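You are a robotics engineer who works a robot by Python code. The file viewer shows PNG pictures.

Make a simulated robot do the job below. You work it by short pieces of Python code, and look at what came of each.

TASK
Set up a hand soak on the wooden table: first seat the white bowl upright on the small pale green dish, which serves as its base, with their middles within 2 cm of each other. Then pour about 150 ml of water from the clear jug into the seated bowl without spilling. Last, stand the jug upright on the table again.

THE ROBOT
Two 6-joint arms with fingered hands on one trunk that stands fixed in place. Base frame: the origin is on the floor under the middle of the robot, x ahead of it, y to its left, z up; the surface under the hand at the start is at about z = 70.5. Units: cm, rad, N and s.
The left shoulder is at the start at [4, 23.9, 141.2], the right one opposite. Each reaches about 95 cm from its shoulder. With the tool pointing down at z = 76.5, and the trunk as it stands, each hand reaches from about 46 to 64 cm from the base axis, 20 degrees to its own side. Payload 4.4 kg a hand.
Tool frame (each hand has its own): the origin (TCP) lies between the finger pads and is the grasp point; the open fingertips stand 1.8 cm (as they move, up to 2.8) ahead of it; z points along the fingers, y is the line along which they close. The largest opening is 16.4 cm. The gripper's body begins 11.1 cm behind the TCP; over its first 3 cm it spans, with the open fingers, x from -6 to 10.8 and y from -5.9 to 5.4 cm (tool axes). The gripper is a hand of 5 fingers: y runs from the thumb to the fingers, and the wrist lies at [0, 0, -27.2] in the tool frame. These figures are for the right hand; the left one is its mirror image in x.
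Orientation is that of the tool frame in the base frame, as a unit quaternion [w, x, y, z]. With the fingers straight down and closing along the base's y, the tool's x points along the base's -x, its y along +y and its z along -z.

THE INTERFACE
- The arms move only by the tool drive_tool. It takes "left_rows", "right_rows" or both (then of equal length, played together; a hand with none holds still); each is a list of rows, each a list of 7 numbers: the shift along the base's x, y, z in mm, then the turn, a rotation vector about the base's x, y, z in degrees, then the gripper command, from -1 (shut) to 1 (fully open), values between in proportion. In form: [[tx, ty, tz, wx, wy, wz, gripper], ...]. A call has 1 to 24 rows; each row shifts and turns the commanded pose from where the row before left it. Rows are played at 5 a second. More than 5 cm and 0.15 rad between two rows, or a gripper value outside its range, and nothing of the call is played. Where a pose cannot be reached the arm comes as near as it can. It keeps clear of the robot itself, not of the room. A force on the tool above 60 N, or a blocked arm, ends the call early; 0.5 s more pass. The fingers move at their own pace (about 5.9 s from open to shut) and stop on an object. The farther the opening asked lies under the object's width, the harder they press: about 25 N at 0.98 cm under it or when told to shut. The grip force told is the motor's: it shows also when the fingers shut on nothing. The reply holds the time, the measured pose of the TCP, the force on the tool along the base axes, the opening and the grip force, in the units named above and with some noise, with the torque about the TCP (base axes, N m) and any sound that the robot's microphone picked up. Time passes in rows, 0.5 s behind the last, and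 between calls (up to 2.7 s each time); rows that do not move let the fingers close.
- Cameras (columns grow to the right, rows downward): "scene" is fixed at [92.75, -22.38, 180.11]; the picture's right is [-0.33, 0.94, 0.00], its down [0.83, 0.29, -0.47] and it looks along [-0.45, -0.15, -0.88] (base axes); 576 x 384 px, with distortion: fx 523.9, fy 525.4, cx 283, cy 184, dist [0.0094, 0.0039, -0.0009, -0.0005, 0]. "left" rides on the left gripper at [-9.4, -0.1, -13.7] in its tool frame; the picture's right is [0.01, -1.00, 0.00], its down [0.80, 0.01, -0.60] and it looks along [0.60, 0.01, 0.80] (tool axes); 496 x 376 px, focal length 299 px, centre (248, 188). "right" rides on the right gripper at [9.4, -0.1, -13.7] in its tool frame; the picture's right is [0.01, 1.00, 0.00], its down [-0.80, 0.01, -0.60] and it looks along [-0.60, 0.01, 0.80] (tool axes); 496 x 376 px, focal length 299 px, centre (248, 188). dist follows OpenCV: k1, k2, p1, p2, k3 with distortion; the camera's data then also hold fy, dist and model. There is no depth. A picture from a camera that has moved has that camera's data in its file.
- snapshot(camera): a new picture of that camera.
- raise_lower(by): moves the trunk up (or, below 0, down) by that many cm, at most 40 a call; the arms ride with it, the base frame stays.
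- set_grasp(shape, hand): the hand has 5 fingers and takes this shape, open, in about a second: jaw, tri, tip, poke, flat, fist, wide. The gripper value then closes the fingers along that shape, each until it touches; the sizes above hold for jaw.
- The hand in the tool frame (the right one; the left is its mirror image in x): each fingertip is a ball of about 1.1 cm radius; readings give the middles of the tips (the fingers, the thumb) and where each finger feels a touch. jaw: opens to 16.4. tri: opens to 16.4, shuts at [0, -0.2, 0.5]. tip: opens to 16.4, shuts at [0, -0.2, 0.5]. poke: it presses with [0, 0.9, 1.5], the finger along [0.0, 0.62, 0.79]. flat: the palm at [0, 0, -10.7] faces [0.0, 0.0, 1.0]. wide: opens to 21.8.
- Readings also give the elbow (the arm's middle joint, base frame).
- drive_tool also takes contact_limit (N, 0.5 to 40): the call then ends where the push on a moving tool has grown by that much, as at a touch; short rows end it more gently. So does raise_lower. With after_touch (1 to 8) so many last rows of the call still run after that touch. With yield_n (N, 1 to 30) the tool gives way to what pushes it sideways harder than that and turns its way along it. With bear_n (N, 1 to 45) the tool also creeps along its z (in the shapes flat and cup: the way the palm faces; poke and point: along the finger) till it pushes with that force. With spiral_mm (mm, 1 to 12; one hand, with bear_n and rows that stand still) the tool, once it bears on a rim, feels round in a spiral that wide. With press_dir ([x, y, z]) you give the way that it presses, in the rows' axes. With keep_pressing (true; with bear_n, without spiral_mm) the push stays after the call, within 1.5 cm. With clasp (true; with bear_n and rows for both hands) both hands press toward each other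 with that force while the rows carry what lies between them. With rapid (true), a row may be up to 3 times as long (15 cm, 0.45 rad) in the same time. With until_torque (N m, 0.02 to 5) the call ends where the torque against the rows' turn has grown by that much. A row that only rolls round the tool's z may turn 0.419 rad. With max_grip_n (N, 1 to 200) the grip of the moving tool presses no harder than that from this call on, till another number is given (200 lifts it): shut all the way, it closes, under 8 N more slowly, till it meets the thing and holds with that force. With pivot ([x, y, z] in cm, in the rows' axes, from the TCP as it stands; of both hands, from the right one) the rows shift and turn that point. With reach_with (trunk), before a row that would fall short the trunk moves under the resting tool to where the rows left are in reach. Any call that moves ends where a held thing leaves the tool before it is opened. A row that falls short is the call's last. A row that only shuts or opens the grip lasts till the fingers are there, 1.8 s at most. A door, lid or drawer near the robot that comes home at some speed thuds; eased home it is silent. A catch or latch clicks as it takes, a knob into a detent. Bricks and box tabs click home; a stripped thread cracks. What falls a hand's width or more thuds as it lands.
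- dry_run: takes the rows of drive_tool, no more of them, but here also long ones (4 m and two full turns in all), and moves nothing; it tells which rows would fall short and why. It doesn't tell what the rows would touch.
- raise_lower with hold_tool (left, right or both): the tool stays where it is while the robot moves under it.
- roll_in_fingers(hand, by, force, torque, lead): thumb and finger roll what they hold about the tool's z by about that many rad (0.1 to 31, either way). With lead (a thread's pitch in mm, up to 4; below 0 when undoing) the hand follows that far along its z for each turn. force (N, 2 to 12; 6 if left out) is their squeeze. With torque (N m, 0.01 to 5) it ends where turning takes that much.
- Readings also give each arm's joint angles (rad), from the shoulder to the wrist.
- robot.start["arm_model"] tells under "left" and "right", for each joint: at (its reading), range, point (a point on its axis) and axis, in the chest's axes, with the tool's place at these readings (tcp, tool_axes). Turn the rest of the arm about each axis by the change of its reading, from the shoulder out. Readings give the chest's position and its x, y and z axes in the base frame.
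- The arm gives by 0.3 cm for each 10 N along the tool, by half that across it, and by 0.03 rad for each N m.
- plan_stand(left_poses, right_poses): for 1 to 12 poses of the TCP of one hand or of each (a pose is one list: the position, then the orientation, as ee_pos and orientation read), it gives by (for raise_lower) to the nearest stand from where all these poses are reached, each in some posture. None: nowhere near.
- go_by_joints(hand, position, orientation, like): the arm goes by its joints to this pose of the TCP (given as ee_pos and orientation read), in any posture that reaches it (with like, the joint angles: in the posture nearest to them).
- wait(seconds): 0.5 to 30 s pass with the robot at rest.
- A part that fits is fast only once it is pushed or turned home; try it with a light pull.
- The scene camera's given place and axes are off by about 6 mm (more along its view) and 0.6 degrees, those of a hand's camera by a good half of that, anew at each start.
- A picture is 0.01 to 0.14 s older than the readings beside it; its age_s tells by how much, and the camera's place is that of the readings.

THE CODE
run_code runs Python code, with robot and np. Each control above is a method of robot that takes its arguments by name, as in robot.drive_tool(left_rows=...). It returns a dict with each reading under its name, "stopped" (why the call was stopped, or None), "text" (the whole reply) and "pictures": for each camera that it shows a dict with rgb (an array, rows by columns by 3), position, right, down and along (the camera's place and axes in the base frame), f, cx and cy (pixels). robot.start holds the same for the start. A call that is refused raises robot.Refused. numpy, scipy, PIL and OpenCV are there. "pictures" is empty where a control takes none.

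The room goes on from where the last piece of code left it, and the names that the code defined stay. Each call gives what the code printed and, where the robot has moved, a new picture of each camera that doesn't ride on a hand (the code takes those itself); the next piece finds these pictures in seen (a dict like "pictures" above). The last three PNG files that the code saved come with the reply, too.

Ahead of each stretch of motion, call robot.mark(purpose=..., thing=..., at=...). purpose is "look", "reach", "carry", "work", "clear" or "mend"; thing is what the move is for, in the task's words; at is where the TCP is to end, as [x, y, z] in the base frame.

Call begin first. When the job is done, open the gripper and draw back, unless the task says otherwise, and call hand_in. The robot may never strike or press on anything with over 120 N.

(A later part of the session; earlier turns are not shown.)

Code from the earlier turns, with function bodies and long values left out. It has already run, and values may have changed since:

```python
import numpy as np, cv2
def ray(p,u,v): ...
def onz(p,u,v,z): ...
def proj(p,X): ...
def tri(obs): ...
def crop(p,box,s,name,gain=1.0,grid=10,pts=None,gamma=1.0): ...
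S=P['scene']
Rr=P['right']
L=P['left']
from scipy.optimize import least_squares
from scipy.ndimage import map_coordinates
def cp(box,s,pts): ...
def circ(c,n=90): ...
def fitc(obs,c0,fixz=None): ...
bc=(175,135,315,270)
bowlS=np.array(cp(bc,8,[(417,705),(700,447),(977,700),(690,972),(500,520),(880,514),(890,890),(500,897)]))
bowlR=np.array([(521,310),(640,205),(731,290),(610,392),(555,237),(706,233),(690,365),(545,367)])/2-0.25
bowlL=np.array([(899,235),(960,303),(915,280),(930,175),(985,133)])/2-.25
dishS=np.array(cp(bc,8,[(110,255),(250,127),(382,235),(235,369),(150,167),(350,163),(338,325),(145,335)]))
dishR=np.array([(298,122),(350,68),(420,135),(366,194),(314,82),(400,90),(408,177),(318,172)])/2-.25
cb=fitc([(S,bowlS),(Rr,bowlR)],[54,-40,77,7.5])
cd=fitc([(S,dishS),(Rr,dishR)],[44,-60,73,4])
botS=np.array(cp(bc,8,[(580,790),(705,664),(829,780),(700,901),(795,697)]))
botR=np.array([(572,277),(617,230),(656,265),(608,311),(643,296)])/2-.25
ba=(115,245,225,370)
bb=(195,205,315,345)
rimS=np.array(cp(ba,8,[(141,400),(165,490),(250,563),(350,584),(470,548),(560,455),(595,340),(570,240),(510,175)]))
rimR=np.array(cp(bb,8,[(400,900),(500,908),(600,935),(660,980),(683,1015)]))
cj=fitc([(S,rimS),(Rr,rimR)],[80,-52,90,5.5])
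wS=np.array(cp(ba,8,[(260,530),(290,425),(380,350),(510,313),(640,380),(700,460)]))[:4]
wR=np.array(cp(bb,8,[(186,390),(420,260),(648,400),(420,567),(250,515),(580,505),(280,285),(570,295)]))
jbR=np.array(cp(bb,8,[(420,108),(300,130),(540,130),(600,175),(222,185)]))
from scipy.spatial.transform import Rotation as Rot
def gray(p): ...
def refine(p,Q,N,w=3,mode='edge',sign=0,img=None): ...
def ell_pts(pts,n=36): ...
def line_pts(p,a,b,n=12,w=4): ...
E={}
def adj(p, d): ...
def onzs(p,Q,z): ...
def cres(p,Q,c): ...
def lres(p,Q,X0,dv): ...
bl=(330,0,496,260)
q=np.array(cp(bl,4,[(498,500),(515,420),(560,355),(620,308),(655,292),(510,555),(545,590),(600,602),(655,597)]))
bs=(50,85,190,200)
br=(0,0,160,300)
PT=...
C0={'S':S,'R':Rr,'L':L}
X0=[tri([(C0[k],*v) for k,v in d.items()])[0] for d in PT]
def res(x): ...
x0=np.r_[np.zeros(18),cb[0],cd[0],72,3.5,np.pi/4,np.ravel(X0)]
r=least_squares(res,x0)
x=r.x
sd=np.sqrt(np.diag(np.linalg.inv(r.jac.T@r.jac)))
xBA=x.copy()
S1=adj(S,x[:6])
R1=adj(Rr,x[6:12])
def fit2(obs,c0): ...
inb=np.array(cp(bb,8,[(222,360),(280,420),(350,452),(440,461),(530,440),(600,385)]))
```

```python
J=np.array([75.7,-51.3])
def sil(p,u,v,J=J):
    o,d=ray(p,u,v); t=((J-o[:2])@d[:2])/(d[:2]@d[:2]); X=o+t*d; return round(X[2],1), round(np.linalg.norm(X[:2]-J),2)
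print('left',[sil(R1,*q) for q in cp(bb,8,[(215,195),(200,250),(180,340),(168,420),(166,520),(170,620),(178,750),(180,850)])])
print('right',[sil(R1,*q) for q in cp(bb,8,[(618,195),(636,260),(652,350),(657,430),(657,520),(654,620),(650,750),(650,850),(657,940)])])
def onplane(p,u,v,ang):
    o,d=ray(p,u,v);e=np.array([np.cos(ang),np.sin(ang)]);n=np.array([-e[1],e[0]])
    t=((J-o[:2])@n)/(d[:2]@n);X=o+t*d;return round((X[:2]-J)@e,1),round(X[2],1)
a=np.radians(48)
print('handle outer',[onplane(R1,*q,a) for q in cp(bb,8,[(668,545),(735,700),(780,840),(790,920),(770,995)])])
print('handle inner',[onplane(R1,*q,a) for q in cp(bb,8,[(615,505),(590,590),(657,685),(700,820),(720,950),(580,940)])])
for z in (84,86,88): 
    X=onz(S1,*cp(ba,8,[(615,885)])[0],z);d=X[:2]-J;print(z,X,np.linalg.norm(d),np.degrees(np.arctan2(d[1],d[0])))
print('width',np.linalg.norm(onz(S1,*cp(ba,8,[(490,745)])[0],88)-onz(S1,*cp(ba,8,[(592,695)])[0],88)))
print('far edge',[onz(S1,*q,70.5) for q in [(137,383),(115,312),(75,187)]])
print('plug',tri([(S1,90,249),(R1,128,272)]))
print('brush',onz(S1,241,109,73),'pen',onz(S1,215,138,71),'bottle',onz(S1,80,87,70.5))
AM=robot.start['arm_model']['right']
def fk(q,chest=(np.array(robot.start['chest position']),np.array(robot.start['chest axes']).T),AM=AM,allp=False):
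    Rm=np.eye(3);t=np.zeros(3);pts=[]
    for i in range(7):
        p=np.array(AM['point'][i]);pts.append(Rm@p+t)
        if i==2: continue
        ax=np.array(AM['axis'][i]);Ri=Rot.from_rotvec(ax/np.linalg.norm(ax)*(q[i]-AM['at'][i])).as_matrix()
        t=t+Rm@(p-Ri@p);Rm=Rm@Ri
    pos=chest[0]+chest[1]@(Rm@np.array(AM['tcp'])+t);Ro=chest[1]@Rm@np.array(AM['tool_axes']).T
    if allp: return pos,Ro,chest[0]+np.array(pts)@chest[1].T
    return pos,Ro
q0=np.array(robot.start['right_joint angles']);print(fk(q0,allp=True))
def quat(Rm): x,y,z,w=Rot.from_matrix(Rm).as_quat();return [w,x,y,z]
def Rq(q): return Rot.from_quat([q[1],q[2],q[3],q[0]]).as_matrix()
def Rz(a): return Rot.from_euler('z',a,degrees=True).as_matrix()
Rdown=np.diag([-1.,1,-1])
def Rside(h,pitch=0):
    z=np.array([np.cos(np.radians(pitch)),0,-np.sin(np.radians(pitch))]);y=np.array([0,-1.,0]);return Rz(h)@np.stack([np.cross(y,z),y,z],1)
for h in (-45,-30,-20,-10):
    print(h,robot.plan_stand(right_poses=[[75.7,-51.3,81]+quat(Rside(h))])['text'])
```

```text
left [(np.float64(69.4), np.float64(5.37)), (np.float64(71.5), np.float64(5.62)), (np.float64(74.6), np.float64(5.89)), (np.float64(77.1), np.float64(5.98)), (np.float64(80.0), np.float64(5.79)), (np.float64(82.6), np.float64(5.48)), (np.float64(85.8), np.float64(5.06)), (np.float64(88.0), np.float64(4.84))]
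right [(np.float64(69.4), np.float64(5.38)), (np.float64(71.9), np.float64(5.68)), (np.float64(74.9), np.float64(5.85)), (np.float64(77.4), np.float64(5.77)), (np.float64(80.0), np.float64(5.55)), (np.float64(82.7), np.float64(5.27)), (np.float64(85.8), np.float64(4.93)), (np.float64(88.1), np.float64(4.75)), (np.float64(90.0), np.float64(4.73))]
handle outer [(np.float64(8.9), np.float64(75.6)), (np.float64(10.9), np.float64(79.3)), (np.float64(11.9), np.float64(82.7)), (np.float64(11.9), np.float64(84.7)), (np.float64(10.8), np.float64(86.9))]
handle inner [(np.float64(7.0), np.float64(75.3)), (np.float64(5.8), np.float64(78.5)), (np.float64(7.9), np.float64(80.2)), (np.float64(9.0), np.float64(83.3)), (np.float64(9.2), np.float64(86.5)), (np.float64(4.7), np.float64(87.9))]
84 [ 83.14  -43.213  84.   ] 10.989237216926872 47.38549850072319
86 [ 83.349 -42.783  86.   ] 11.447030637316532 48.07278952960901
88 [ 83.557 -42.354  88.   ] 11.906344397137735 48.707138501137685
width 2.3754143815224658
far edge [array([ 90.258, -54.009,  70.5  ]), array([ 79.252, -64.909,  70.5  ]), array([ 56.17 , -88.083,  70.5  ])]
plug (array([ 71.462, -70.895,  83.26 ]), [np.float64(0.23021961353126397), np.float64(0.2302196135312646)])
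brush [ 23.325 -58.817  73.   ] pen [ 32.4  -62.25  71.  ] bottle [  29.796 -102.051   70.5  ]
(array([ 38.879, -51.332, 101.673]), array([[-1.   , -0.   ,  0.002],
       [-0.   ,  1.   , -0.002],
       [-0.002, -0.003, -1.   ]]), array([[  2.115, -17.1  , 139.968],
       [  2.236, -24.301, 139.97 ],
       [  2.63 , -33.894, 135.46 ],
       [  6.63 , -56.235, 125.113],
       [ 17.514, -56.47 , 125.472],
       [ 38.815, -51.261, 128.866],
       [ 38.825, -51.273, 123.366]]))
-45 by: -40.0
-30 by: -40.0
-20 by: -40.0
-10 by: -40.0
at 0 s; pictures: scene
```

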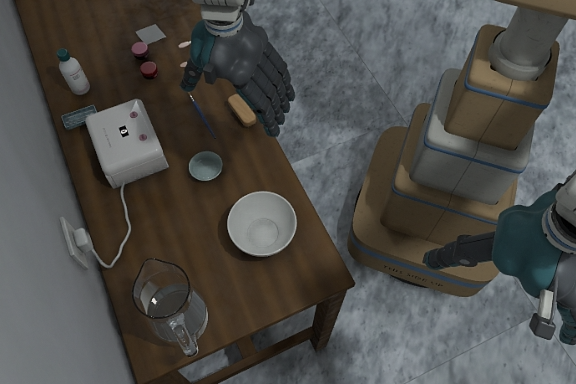

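```python
CH0=np.array(robot.start['chest position'])+np.array([.55,-.34,-.47]);CA0=np.array(robot.start['chest axes']).T
lo=np.array(AM['range'])[:,0];hi=np.array(AM['range'])[:,1];idx=[0,1,3,4,5,6]
def ik(pos,Rm,qs,dz=0,ch=None,bounded=True):
    ch=ch or (CH0+[0,0,dz],CA0)
    def f(v):
        q=np.zeros(7);q[idx]=v;p,R_=fk(q,ch)
        return np.r_[p-pos,30*Rot.from_matrix(R_@Rm.T).as_rotvec()]
    v0=np.array(qs)[idx]
    if bounded: r=least_squares(f,np.clip(v0,lo[idx]+1e-3,hi[idx]-1e-3),bounds=(lo[idx],hi[idx]),max_nfev=40)
    else: r=least_squares(f,v0,method='lm')
    q=np.zeros(7);q[idx]=r.x;return q,np.linalg.norm(r.fun)
rng=np.random.default_rng(0)
def allik(pos,Rm,dz,n=10):
    out=[]
    for i in range(n):
        q,e=ik(pos,Rm,lo+(hi-lo)*rng.random(7),dz)
        if e<.05 and not any(np.abs(q-o).max()<.05 for o in out): out.append(q)
    return out
def show(name,pos,Rm,dz):
    for q in allik(np.array(pos),Rm,dz) or [None]:
        if q is None: print(name,dz,'none')
        else:
            pts=fk(q,(CH0+[0,0,dz],CA0),allp=True)[2];print(name,dz,q.round(2),'elbow',pts[3].round(0),'wrist',pts[5].round(0))
for dz in (-15,-30,-40):
    show('bowl',[52.1,-42,77.5],Rdown,dz);show('dish',[41.3,-60.7,80],Rdown,dz)
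for dz in (-30,-35,-40,-45):
    for h in (-42,-20): show(f'jug{h}',[75.7,-51.3,82],Rside(h),dz)
```

```text
bowl -15 [ 0.41  0.55  0.    1.43 -2.59  1.84  1.62] elbow [ 20. -42.  98.] wrist [ 52. -42. 105.]
bowl -15 [ 0.41  0.55  0.    1.43  0.55 -1.84 -1.52] elbow [ 20. -42.  98.] wrist [ 52. -42. 105.]
dish -15 [ 0.12  1.05  0.    1.43 -2.1   1.61  1.48] elbow [  9. -55. 107.] wrist [ 41. -61. 107.]
dish -15 [ 0.12  1.05  0.    1.43  1.04 -1.61 -1.66] elbow [  9. -55. 107.] wrist [ 41. -61. 107.]
bowl -30 none
dish -30 [-0.92  2.48  0.    1.48 -0.44  0.79  1.14] elbow [ 19. -49. 128.] wrist [ 41. -61. 107.]
dish -30 [-0.92  2.48  0.    1.48  2.7  -0.79 -2.  ] elbow [ 19. -49. 128.] wrist [ 41. -61. 107.]
dish -30 [ 0.16  1.36  0.    1.56  1.36 -1.72 -1.53] elbow [  9. -59. 103.] wrist [ 41. -61. 107.]
dish -30 [ 0.16  1.36  0.    1.56 -1.78  1.72  1.61] elbow [  9. -59. 103.] wrist [ 41. -61. 107.]
bowl -40 none
dish -40 [ 0.28  1.52  0.    1.55  1.52 -1.83 -1.51] elbow [ 10. -60.  99.] wrist [ 41. -61. 107.]
dish -40 [ 0.28  1.52  0.    1.55 -1.62  1.83  1.63] elbow [ 10. -60.  99.] wrist [ 41. -61. 107.]
dish -40 [-0.57  2.34  0.    1.49  2.42 -1.09 -1.82] elbow [ 13. -51. 120.] wrist [ 41. -61. 107.]
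jug-42 -30 [ 0.48  0.3   0.    1.21  1.99  0.78 -0.17] elbow [ 23. -33.  81.] wrist [ 55. -33.  82.]
jug-42 -30 [ 0.48  0.3   0.    1.21 -1.15 -0.78  2.97] elbow [ 23. -33.  81.] wrist [ 55. -33.  82.]
jug-20 -30 [ 0.33  0.49  0.    1.35  2.36  0.36 -0.33] elbow [ 17. -40.  81.] wrist [ 50. -42.  82.]
jug-20 -30 [ 0.33  0.49  0.    1.35 -0.78 -0.36  2.82] elbow [ 17. -40.  81.] wrist [ 50. -42.  82.]
jug-42 -35 [ 0.5   0.33  0.    1.34  2.14  0.83 -0.34] elbow [ 23. -34.  77.] wrist [ 55. -33.  82.]
jug-42 -35 [ 0.5   0.33  0.    1.34 -1.   -0.83  2.8 ] elbow [ 23. -34.  77.] wrist [ 55. -33.  82.]
jug-20 -35 [ 0.34  0.54  0.    1.46 -0.53 -0.45  2.59] elbow [ 18. -42.  77.] wrist [ 50. -42.  82.]
jug-20 -35 [ 0.34  0.54  0.    1.46  2.61  0.45 -0.55] elbow [ 18. -42.  77.] wrist [ 50. -42.  82.]
jug-42 -40 [ 0.53  0.37  0.    1.43 -0.87 -0.9   2.66] elbow [ 24. -35.  73.] wrist [ 55. -33.  82.]
jug-42 -40 [ 0.53  0.37  0.    1.43  2.27  0.9  -0.48] elbow [ 24. -35.  73.] wrist [ 55. -33.  82.]
jug-20 -40 [ 0.37  0.6   0.    1.55 -0.36 -0.56  2.47] elbow [ 18. -43.  74.] wrist [ 50. -42.  82.]
jug-20 -40 [ 0.37  0.6   0.    1.55  2.78  0.56 -0.67] elbow [ 18. -43.  74.] wrist [ 50. -42.  82.]
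jug-42 -45 [ 0.57  0.41  0.    1.5  -0.76 -0.98  2.55] elbow [ 25. -36.  69.] wrist [ 55. -33.  82.]
jug-42 -45 [ 0.57  0.41  0.    1.5   2.38  0.98 -0.59] elbow [ 25. -36.  69.] wrist [ 55. -33.  82.]
jug-20 -45 [ 0.41  0.66  0.    1.62 -0.23 -0.66  2.39] elbow [ 20. -45.  71.] wrist [ 50. -42.  82.]
at 0 s; pictures: none, as the robot has not moved
```

```python
ZG=80.0;ZRIM=91.7;RL=6.4;SP=-132.
def pour_pose(lip,phi,tilt,h=-20,pitch=0):
    # returns TCP pose so that lip is at 'lip', spout heading phi, tilted by tilt
    e=np.array([np.cos(np.radians(phi)),np.sin(np.radians(phi)),0]);ax=np.cross([0,0,1],e)
    T=Rot.from_rotvec(ax*np.radians(tilt)).as_matrix()
    return np.array(lip)-T@(e*RL+[0,0,ZRIM-ZG]),T@Rz(phi-SP)@Rside(h,pitch)
for up in (10,15,20,25,30):
    a=robot.plan_stand(right_poses=[[75.7,-51.3,80+up]+quat(Rside(-20))])['text']
    b=robot.plan_stand(right_poses=[[52.1,-42,77.5+up]+quat(Rdown),[50,-45,83+up]+quat(Rdown),[41.3,-60.7,80+up]+quat(Rdown)])['text']
    p,Rm=pour_pose([42.7,-59.2,84+up],-132,75)
    c=robot.plan_stand(right_poses=[list(p)+quat(Rm)])['text']
    print(up,a,b,c)
for dz in (-18,-30):
    show('jug',[75.7,-51.3,80],Rside(-20),dz)
    show('prejug',[63.5,-46.9,81],Rside(-20),dz)
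    for phi in (-132,-150):
        for t in (40,80):
            p,Rm=pour_pose([42.7,-59.2,84 if t>60 else 90],phi,t);show(f'pour{phi} {t}',p,Rm,dz)
```

```text
10 by: -30.0 by: -10.0 by: -10.0
15 by: -30.0 by: 0.0 by: -10.0
20 by: -20.0 by: 0.0 by: 0.0
25 by: -20.0 by: None by: 0.0
30 by: -10.0 by: None by: 0.0
jug -18 [ 0.41  0.37  0.    0.81 -2.18 -0.37 -2.11] elbow [ 20. -36.  93.] wrist [ 50. -42.  80.]
jug -18 [0.41 0.37 0.   0.81 0.96 0.37 1.03] elbow [ 20. -36.  93.] wrist [ 50. -42.  80.]
prejug -18 [ 0.01  0.31  0.    1.44 -1.62 -0.33 -2.77] elbow [  6. -35.  88.] wrist [ 38. -38.  81.]
prejug -18 [0.01 0.31 0.   1.44 1.53 0.33 0.38] elbow [  6. -35.  88.] wrist [ 38. -38.  81.]
pour-132 40 -18 [-0.26  0.33  0.    1.61  1.01  0.59  1.55] elbow [ -4. -36.  88.] wrist [ 27. -39.  79.]
pour-132 40 -18 [-0.26  0.33  0.    1.61 -2.13 -0.59 -1.6 ] elbow [ -4. -36.  88.] wrist [ 27. -39.  79.]
pour-132 80 -18 [-0.16  0.21  0.    1.55  1.03  0.82  2.07] elbow [ -0. -32.  87.] wrist [ 31. -34.  78.]
pour-132 80 -18 [-0.16  0.21  0.    1.55 -2.11 -0.82 -1.08] elbow [ -0. -32.  87.] wrist [ 31. -34.  78.]
pour-150 40 -18 [-0.09  0.23  0.    1.49  1.29  0.81  1.16] elbow [  2. -33.  87.] wrist [ 34. -35.  79.]
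pour-150 40 -18 [-0.09  0.23  0.    1.49 -1.85 -0.81 -1.99] elbow [  2. -33.  87.] wrist [ 34. -35.  79.]
pour-150 80 -18 [0.06 0.17 0.   1.34 1.21 1.09 1.82] elbow [  8. -31.  87.] wrist [ 39. -32.  78.]
pour-150 80 -18 [ 0.06  0.17  0.    1.34 -1.94 -1.09 -1.33] elbow [  8. -31.  87.] wrist [ 39. -32.  78.]
jug -30 [ 0.33  0.47  0.    1.29 -0.93 -0.33  2.95] elbow [ 17. -40.  81.] wrist [ 50. -42.  80.]
jug -30 [ 0.33  0.47  0.    1.29  2.21  0.33 -0.19] elbow [ 17. -40.  81.] wrist [ 50. -42.  80.]
prejug -30 [-0.01  0.43  0.    1.8   2.4   0.48 -0.44] elbow [  5. -39.  77.] wrist [ 38. -38.  81.]
prejug -30 [-0.01  0.43  0.    1.8  -0.74 -0.48  2.7 ] elbow [  5. -39.  77.] wrist [ 38. -38.  81.]
pour-132 40 -30 [-0.31  0.48  0.    1.99 -1.44 -0.55 -2.22] elbow [ -6. -41.  79.] wrist [ 27. -39.  79.]
pour-132 40 -30 [-0.31  0.48  0.    1.99  1.7   0.55  0.92] elbow [ -6. -41.  79.] wrist [ 27. -39.  79.]
pour-132 80 -30 [-0.19  0.3   0.    1.93 -1.66 -0.72 -1.57] elbow [ -1. -35.  76.] wrist [ 31. -34.  78.]
pour-132 80 -30 [-0.19  0.3   0.    1.93  1.49  0.72  1.57] elbow [ -1. -35.  76.] wrist [ 31. -34.  78.]
pour-150 40 -30 [-0.11  0.33  0.    1.87  1.73  0.8   0.66] elbow [  1. -36.  76.] wrist [ 34. -35.  79.]
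pour-150 40 -30 [-0.11  0.33  0.    1.87 -1.41 -0.8  -2.48] elbow [  1. -36.  76.] wrist [ 34. -35.  79.]
pour-150 80 -30 [0.03 0.23 0.   1.73 1.48 1.   1.4 ] elbow [  7. -33.  75.] wrist [ 39. -32.  78.]
pour-150 80 -30 [ 0.03  0.23  0.    1.73 -1.67 -1.   -1.74] elbow [  7. -33.  75.] wrist [ 39. -32.  78.]
at 0 s; pictures: scene
```

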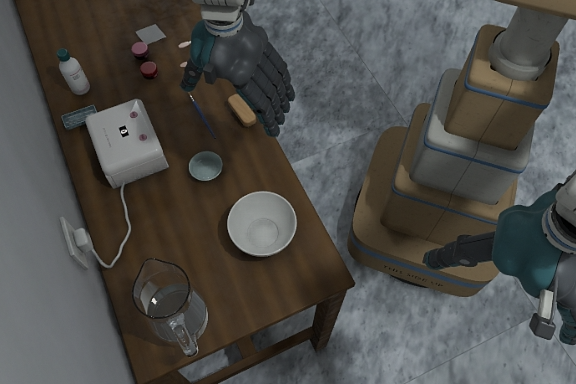

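```python
p_now=np.array(robot.start['right_ee_pos']);R_now=Rq(robot.start['right_orientation'])
def row(p0,R0,p1,R1_,g): return list((np.array(p1)-p0)*10)+list(np.degrees(Rot.from_matrix(R1_@R0.T).as_rotvec()))+[g]
for up in (18,30,40):
    r=robot.dry_run(right_rows=[row(p_now,R_now,[63.5,-46.9,81+up],Rside(-20),1),row([63.5,-46.9,81+up],Rside(-20),[75.7,-51.3,80+up],Rside(-20),1)])
    print(up,r['text'])
for up in (18,):
    w=[(p_now,R_now),([50,-55,110],Rz(-90)@Rdown),([63.5,-46.9,81+up],Rside(-20)),([75.7,-51.3,80+up],Rside(-20))]
    print(robot.dry_run(right_rows=[row(*w[i],*w[i+1],1) for i in range(3)])['text'])
    w[1]=([50,-55,110],Rz(90)@Rdown)
    print(robot.dry_run(right_rows=[row(*w[i],*w[i+1],1) for i in range(3)])['text'])
print(fk(q0+[0,0,0,0,0,0,.3])[1])
```

```text
18 right hand would fall short: row 1, 2 (row 1: joint 5 at its end (1 is at the shoulder); short by 21.3 cm and 2.513 rad; another posture of the arm reaches the last pose; with reach_with the robot looks for a place from which the rows are in reach)
right fingertips at the last pose, as now bent (base frame): [[73.0, -60.1, 102.5], [73.0, -60.1, 99.6], [73.0, -60.1, 96.8], [73.0, -60.1, 93.9], [79.2, -42.3, 98.2]]
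30 right hand would fall short: row 1, 2 (row 1: joint 5 at its end (1 is at the shoulder); short by 23.3 cm and 2.548 rad; another posture of the arm reaches the last pose; with reach_with the robot looks for a place from which the rows are in reach)
right fingertips at the last pose, as now bent (base frame): [[73.0, -60.1, 114.5], [73.0, -60.1, 111.6], [73.0, -60.1, 108.8], [73.0, -60.1, 105.9], [79.2, -42.3, 110.2]]
40 right hand would fall short: row 1, 2 (row 1: joint 5 at its end (1 is at the shoulder); short by 28.0 cm and 2.566 rad; another posture of the arm reaches the last pose; with reach_with the robot looks for a place from which the rows are in reach)
right fingertips at the last pose, as now bent (base frame): [[73.0, -60.1, 124.5], [73.0, -60.1, 121.6], [73.0, -60.1, 118.8], [73.0, -60.1, 115.9], [79.2, -42.3, 120.2]]
right hand would fall short: row 1, 2, 3 (row 1: joint 6 at its end (1 is at the shoulder); short by 1.2 cm and 0.157 rad; another posture of the arm reaches the last pose; with reach_with the robot looks for a place from which the rows are in reach)
right fingertips at the last pose, as now bent (base frame): [[73.0, -60.1, 102.5], [73.0, -60.1, 99.6], [73.0, -60.1, 96.8], [73.0, -60.1, 93.9], [79.2, -42.3, 98.2]]
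right hand would fall short: row 2, 3 (row 2: joint 4 at its end (1 is at the shoulder); short by 11.8 cm and 1.169 rad; another posture of the arm reaches the last pose; with reach_with the robot looks for a place from which the rows are in reach)
right fingertips at the last pose, as now bent (base frame): [[73.0, -60.1, 102.5], [73.0, -60.1, 99.6], [73.0, -60.1, 96.8], [73.0, -60.1, 93.9], [79.2, -42.3, 98.2]]
[[-0.955  0.295  0.002]
 [ 0.295  0.955 -0.002]
 [-0.003 -0.002 -1.   ]]
at 0 s; pictures: scene
```

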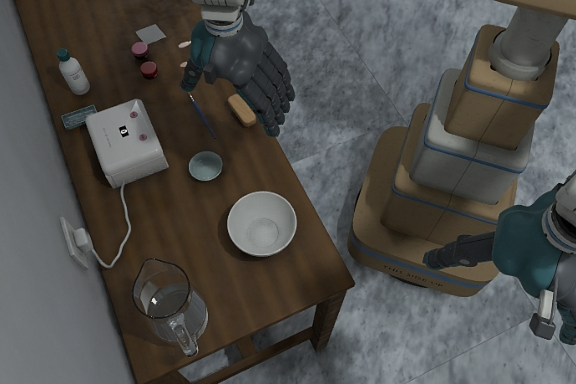

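```python
from scipy.spatial.transform import Slerp
from scipy.interpolate import CubicSpline, PchipInterpolator
st={'p':p_now.copy(),'R':R_now.copy(),'g':1.0,'r':robot.start}
def mj(s): return s**3*(10-15*s+6*s*s)
def ss(s): s=np.clip(s,0,1);return s*s*(3-2*s)
def rows_from(poses,p=None,R_=None):
    p=st['p'] if p is None else p;R_=st['R'] if R_ is None else R_;out=[]
    for P_,Q_,g in poses:
        out.append([float(v) for v in row(p,R_,P_,Q_,g)]);p=np.array(P_);R_=Q_
    return out
def rep(r):
    st['r']=r
    print('\n'.join(l for l in r['text'].split('\n') if not l.startswith('left_')))
def play(poses,quiet=False,**kw):
    r=robot.drive_tool(right_rows=rows_from(poses),**kw)
    if r['stopped']: st['p']=np.array(r['right_ee_pos']);st['R']=Rq(r['right_orientation'])
    else: st['p']=np.array(poses[-1][0],float);st['R']=poses[-1][1]
    st['g']=poses[-1][2];st['r']=r
    if not quiet or r['stopped']: rep(r)
    return r
def lin(p1,R1_,g1,n,f=ss):
    sl=Slerp([0,1],Rot.from_matrix([st['R'],R1_]))
    return [(st['p']+(np.array(p1)-st['p'])*f(s),sl(f(s)).as_matrix(),st['g']+(g1-st['g'])*s) for s in np.arange(1,n+1)/n]
def snap(c): return robot.snapshot(camera=c)['pictures'][c]
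def save(p,name,s=2,gain=1.0,pts=None): crop(p,(0,0,p['rgb'].shape[1],p['rgb'].shape[0]),s,name,gain,grid=50,pts=pts)
RB=Rz(-45)@Rdown
ps=lin([52.1,-42.0,101.0],RB,0.78,10)
print(robot.dry_run(right_rows=rows_from(ps))['text'])
show('bowl',[52.1,-42,76.8],RB,-18);show('lift',[51,-44,82],RB,-18);show('dish',[41.3,-60.7,86],RB,-18)
robot.mark(purpose='reach',thing='white bowl',at=[52.1,-42.0,76.8])
r=robot.set_grasp(shape='wide',hand='right');print(r['right_fingertips'],r['right_finger_gap'],r['t'])
r=play(ps)
R2=snap('right');S2=snap('scene');L2=snap('left');save(R2,'a.png');save(L2,'b.png');save(S2,'c.png')
```

```text
every row is in reach
right fingertips at the last pose, as now bent (base frame): [[55.5, -32.2, 100.5], [57.5, -34.3, 100.5], [59.5, -36.3, 100.5], [61.5, -38.3, 100.5], [45.1, -48.6, 100.8]]
bowl -18 [ 0.42  0.58  0.    1.47  0.59 -1.89 -0.71] elbow [ 20. -43.  96.] wrist [ 52. -42. 104.]
bowl -18 [ 0.42  0.58  0.    1.47 -2.56  1.89  2.43] elbow [ 20. -43.  96.] wrist [ 52. -42. 104.]
lift -18 [ 0.43  0.69  0.    1.56  0.72 -1.97 -0.66] elbow [ 20. -46.  99.] wrist [ 51. -44. 109.]
dish -18 [ 0.13  1.24  0.    1.53  1.24 -1.68 -0.78] elbow [  9. -58. 111.] wrist [ 41. -61. 113.]
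[[4.29, 12.04, -1.13], [1.48, 12.0, -1.1], [-1.43, 11.96, -1.16], [-4.3, 12.02, -1.18], [0.02, -12.14, -1.5]] 21.22 0.9
t: 4.1
right_ee_pos: [52.0, -41.9, 101.21]
right_orientation: [0.0, 0.382, 0.924, 0.002]
right_contact_force: [-0.4, -0.2, 0.1]
right_wrist_torque: [0.01, 0.02, -0.02]
right_finger_gap: 19.25
right_grip_force: 0.1
right_shape: wide
right_fingertips: [[4.35, 10.78, -0.31], [1.46, 10.79, -0.31], [-1.37, 10.83, -0.31], [-4.31, 10.74, -0.32], [0.02, -11.25, -0.68]]
right_joint angles: [0.466, 0.66, 0.0, 1.578, -2.449, 2.011, 2.508]
right_elbow: [20.78, -44.21, 116.86]
right joints allow a turn about the tool's z of: [0.524, -5.411]
trunk travel left (down, up): [-65.2, 9.0]
chest position: [0.99, -0.48, 140.0]
chest axes: [[1.0, 0.0001, -0.0088], [0.0, 1.0, 0.0031], [0.0088, -0.0031, 1.0]]
at 4 s; pictures: scene, a.png, b.png, c.png
```

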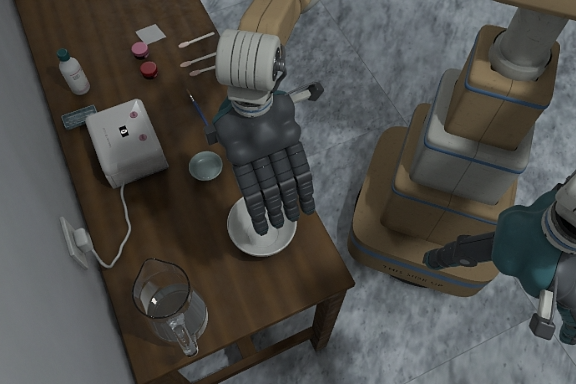

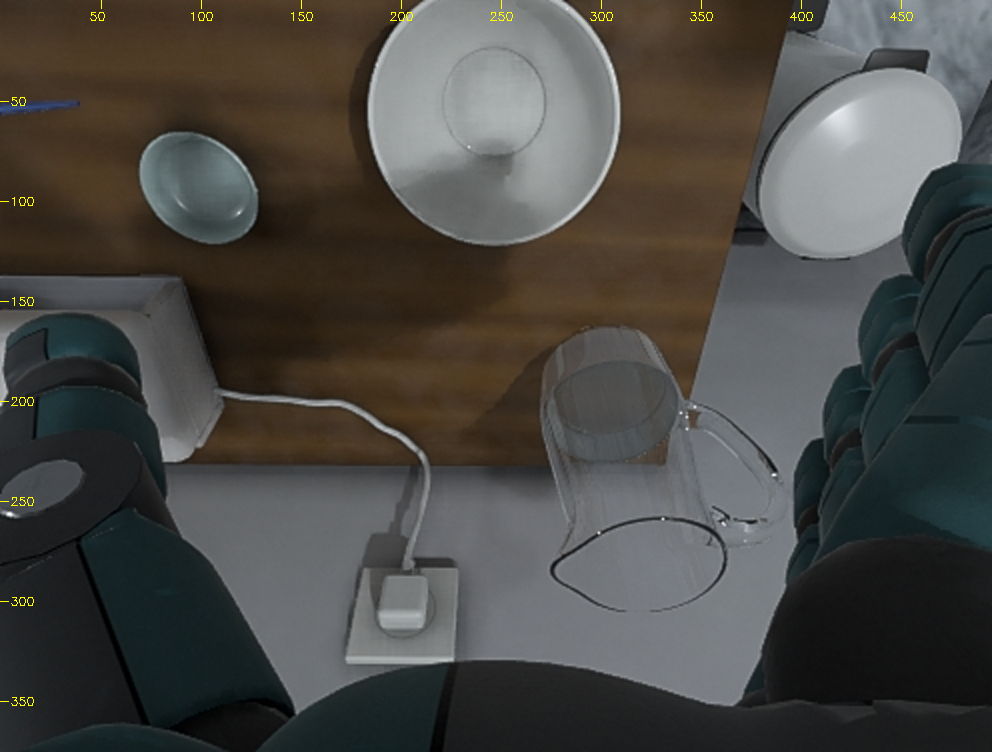

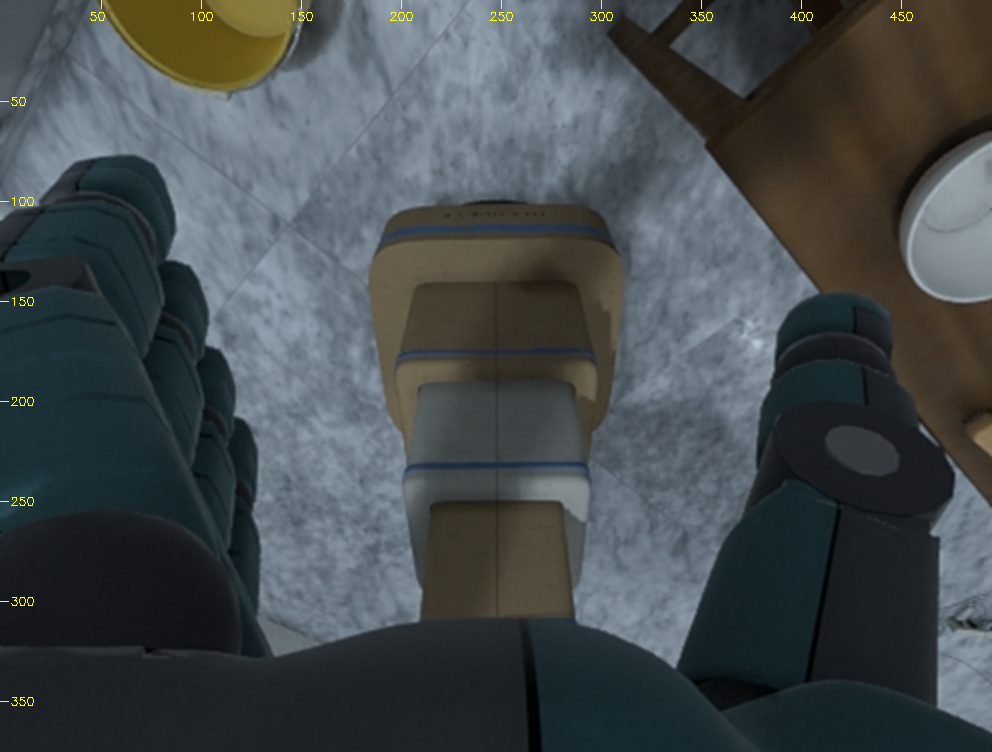

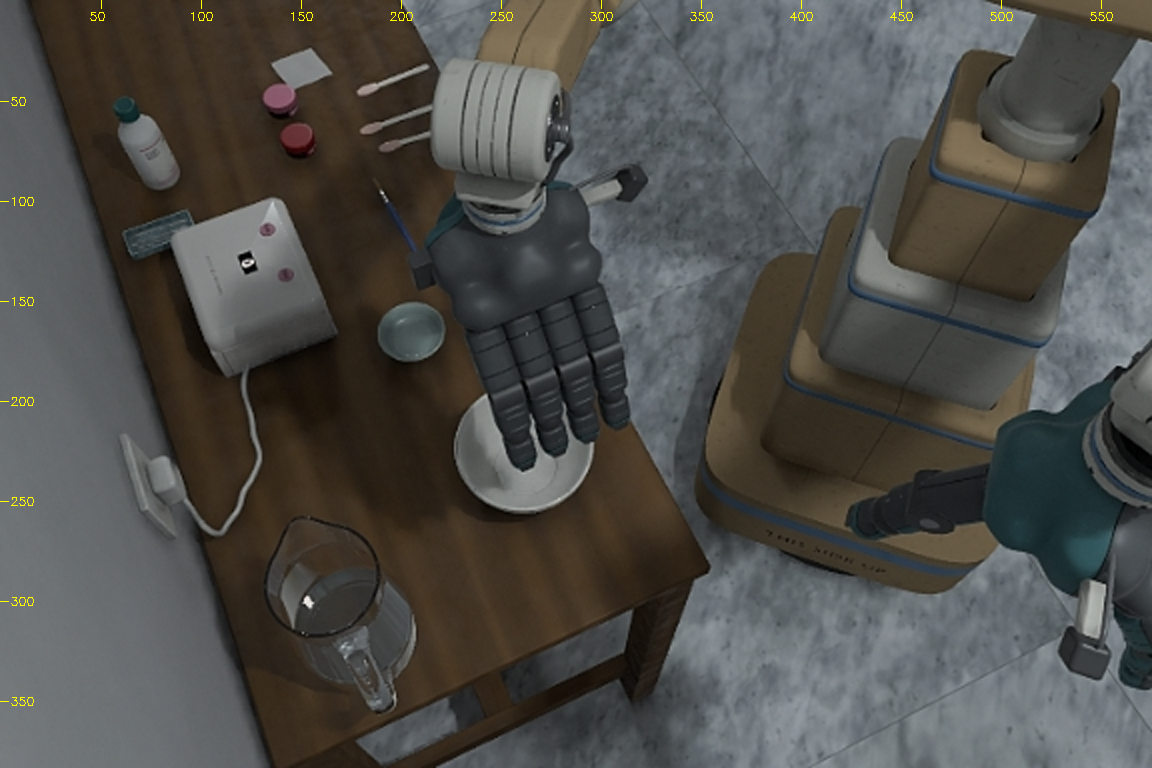

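```python
r=robot.raise_lower(by=-16);rep(r)
st['p']=np.array(r['right_ee_pos']);
R3=snap('right');S3=snap('scene');L3=snap('left')
dR=xBA[6:12]
def ov(p): return [((255,0,0),proj(p,circ(c))) for c in (xBA[18:22],xBA[22:26],[75.69,-51.24,91.69,4.94],[75.69,-51.42,76.45,5.6])]
save(R2,'a.png',3,1.2,ov(adj(R2,dR)));save(R3,'b.png',3,1.2,ov(adj(R3,dR)));save(L3,'c.png')
```

```text
t: 6.6
right_ee_pos: [51.94, -41.87, 85.36]
right_orientation: [0.0, 0.382, 0.924, 0.002]
right_contact_force: [0.2, 0.1, 0.5]
right_wrist_torque: [0.01, -0.01, -0.01]
right_finger_gap: 19.24
right_grip_force: 0.0
right_shape: wide
right_fingertips: [[4.35, 10.78, -0.31], [1.46, 10.79, -0.31], [-1.37, 10.83, -0.31], [-4.31, 10.74, -0.32], [0.02, -11.25, -0.68]]
right_joint angles: [0.473, 0.674, 0.0, 1.6, -2.428, 2.012, 2.524]
right_elbow: [20.67, -44.75, 101.04]
trunk travel left (down, up): [-49.2, 25.0]
chest position: [1.45, -0.41, 123.92]
chest axes: [[0.9996, 0.0001, -0.0285], [0.0, 1.0, 0.003], [0.0285, -0.003, 0.9996]]
at 7 s; pictures: scene, a.png, b.png, c.png
```

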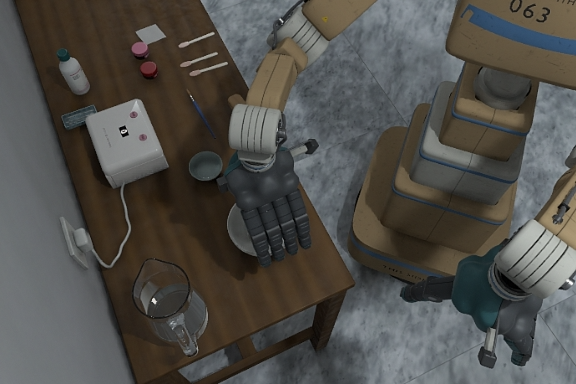

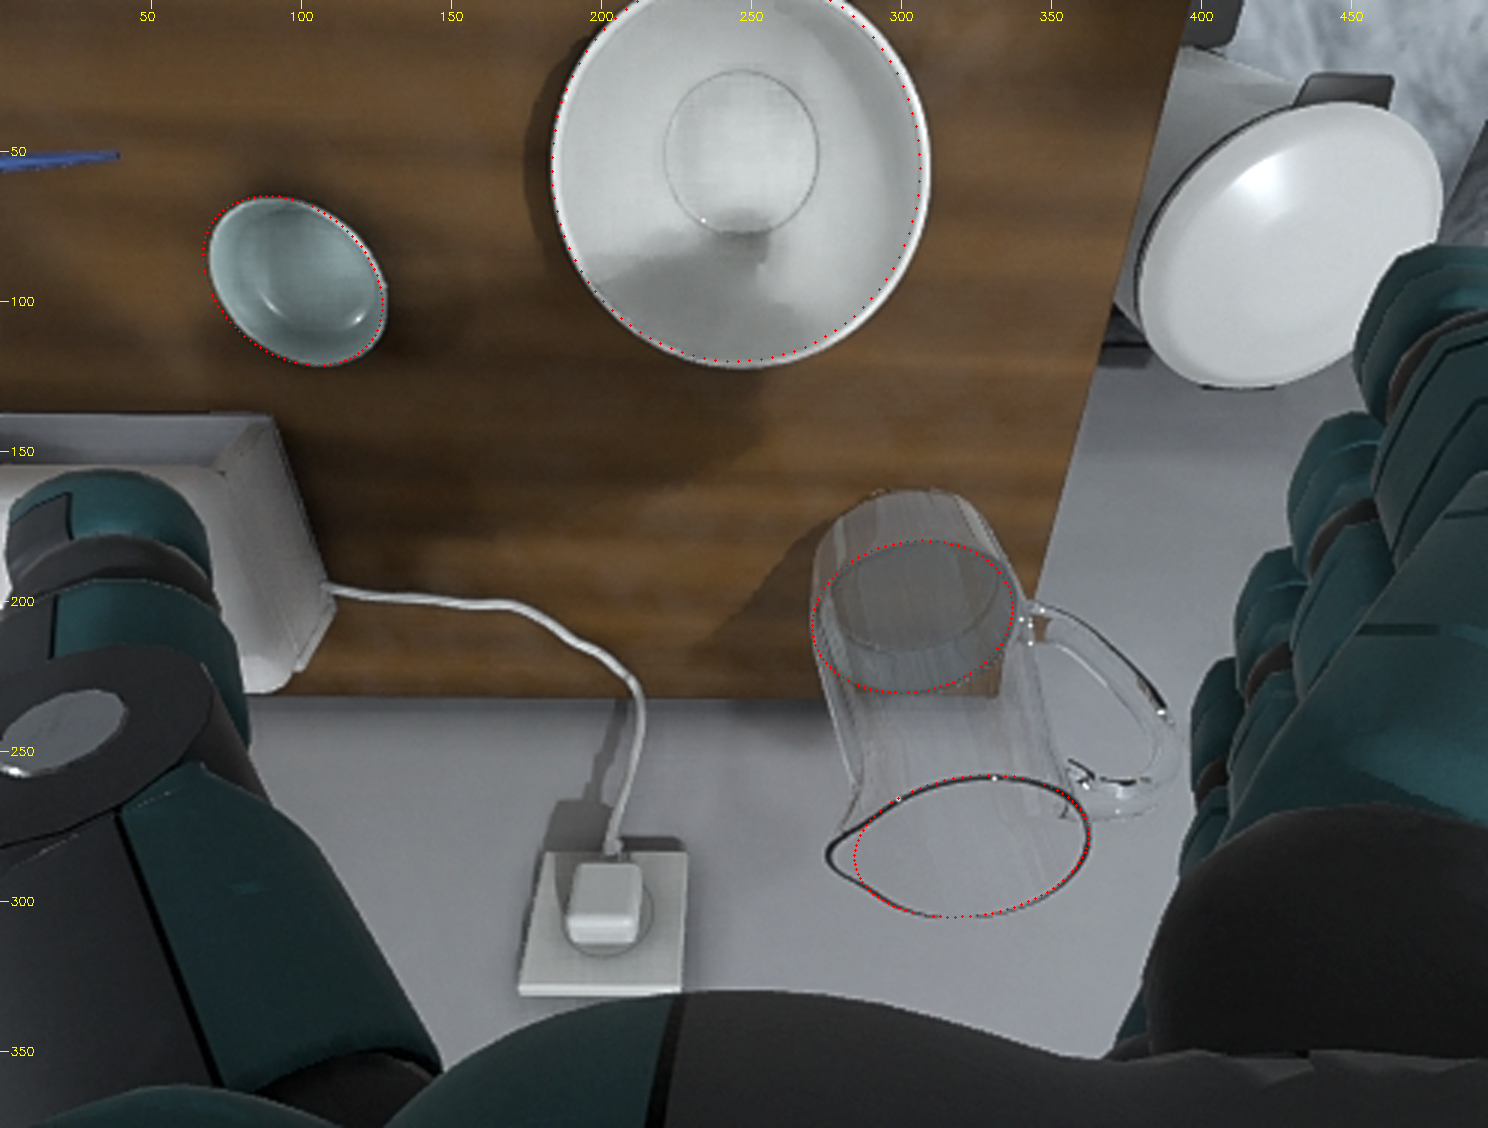

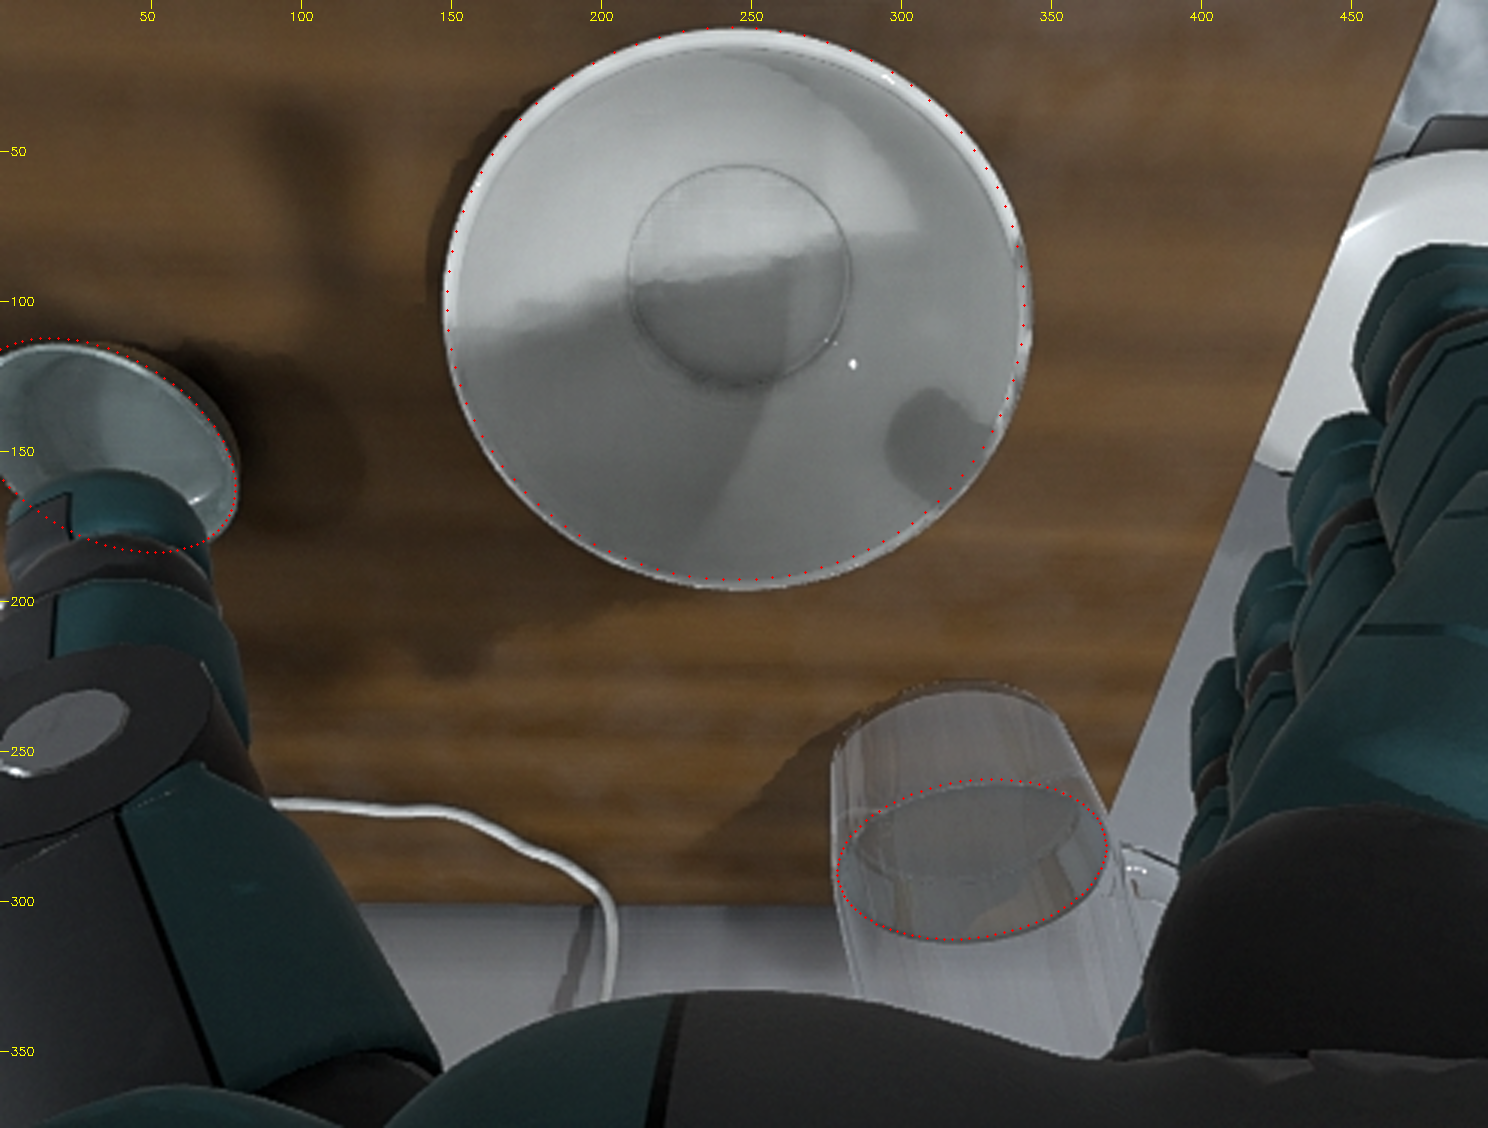

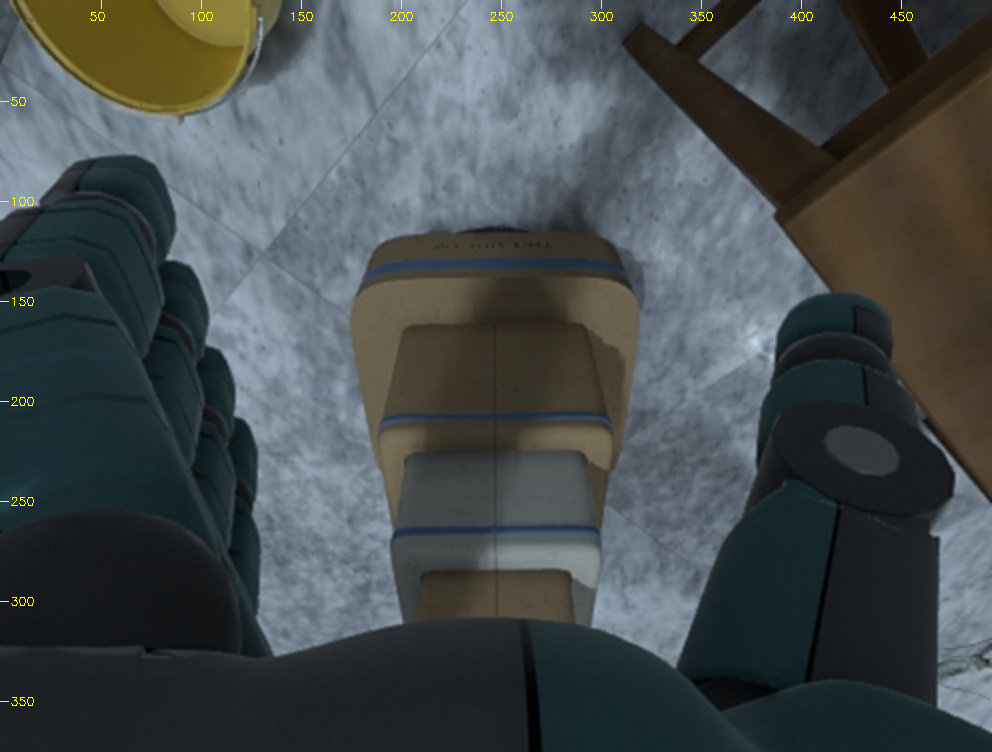

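```python
def circ_edges(p,c,w=4,mode='edge',sign=-1,n=48,ch=2,mask=None):
    Q=proj(p,circ(c,n));c2=list(c);c2[3]+=.05
    T=np.roll(Q,-1,0)-np.roll(Q,1,0);N=np.stack([T[:,1],-T[:,0]],1);N/=np.linalg.norm(N,axis=1)[:,None]
    N*=np.sign(((Q-Q.mean(0))*N).sum(1))[:,None]
    if mask is not None: k=mask(Q);Q=Q[k];N=N[k]
    return refine(p,Q,N,w,mode,sign,img=p['rgb'][...,ch].astype(float))
def fitr(obs,c0,fix={}):
    def f(c):
        c=np.array(c)
        for k,v in fix.items(): c[k]=v
        return np.concatenate([cres(p,np.array(Q),c) for p,Q in obs])
    r=least_squares(f,c0,loss='soft_l1',f_scale=.4);c=r.x
    for k,v in fix.items(): c[k]=v
    return c,round(float(np.median(np.abs(r.fun))),2)
A1,A2,A3=adj(Rr,dR),adj(R2,dR),adj(R3,dR)
bw=[52.2,-42,77.4,7.45]
e2=circ_edges(A2,bw);e3=circ_edges(A3,bw)
print('bowl',fitr([(A2,e2),(A3,e3)],bw))
ds=[41.5,-60.55,73,4.03]
d2=circ_edges(A2,ds,w=3);d3=circ_edges(A3,ds,w=3,mask=lambda Q:(Q[:,1]<152)|(Q[:,0]>72))
print('dish',fitr([(A1,E['dishR']),(A2,d2),(A3,d3)],ds),fitr([(A2,d2),(A3,d3)],ds))
for z in (73,73.2):
  for a_,d_ in ((A1,E['dishR']),(A2,d2),(A3,d3),(S1,E['dishS'])): print(z,fitr([(a_,d_)],ds,{2:z}))
crop(R2,(260,150,405,315),7,'a.png',1.5)
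crop(R2,(55,50,145,135),9,'b.png',1.5)
```

```text
bowl (array([ 52.251, -42.   ,  77.71 ,   7.388]), 0.44)
dish (array([ 41.465, -60.706,  72.822,   4.017]), 0.53) (array([ 41.607, -60.053,  73.762,   3.939]), 0.09)
73 (array([ 41.352, -60.663,  73.   ,   4.029]), 0.05)
73 (array([ 41.546, -60.511,  73.   ,   4.019]), 0.08)
73 (array([ 41.496, -60.748,  73.   ,   4.017]), 0.04)
73 (array([ 41.34 , -60.654,  73.   ,   4.029]), 0.07)
73.2 (array([ 41.299, -60.62 ,  73.2  ,   4.01 ]), 0.05)
73.2 (array([ 41.564, -60.391,  73.2  ,   4.   ]), 0.08)
73.2 (array([ 41.526, -60.553,  73.2  ,   3.986]), 0.04)
73.2 (array([ 41.436, -60.583,  73.2  ,   4.022]), 0.07)
at 7 s; pictures: a.png, b.png
```

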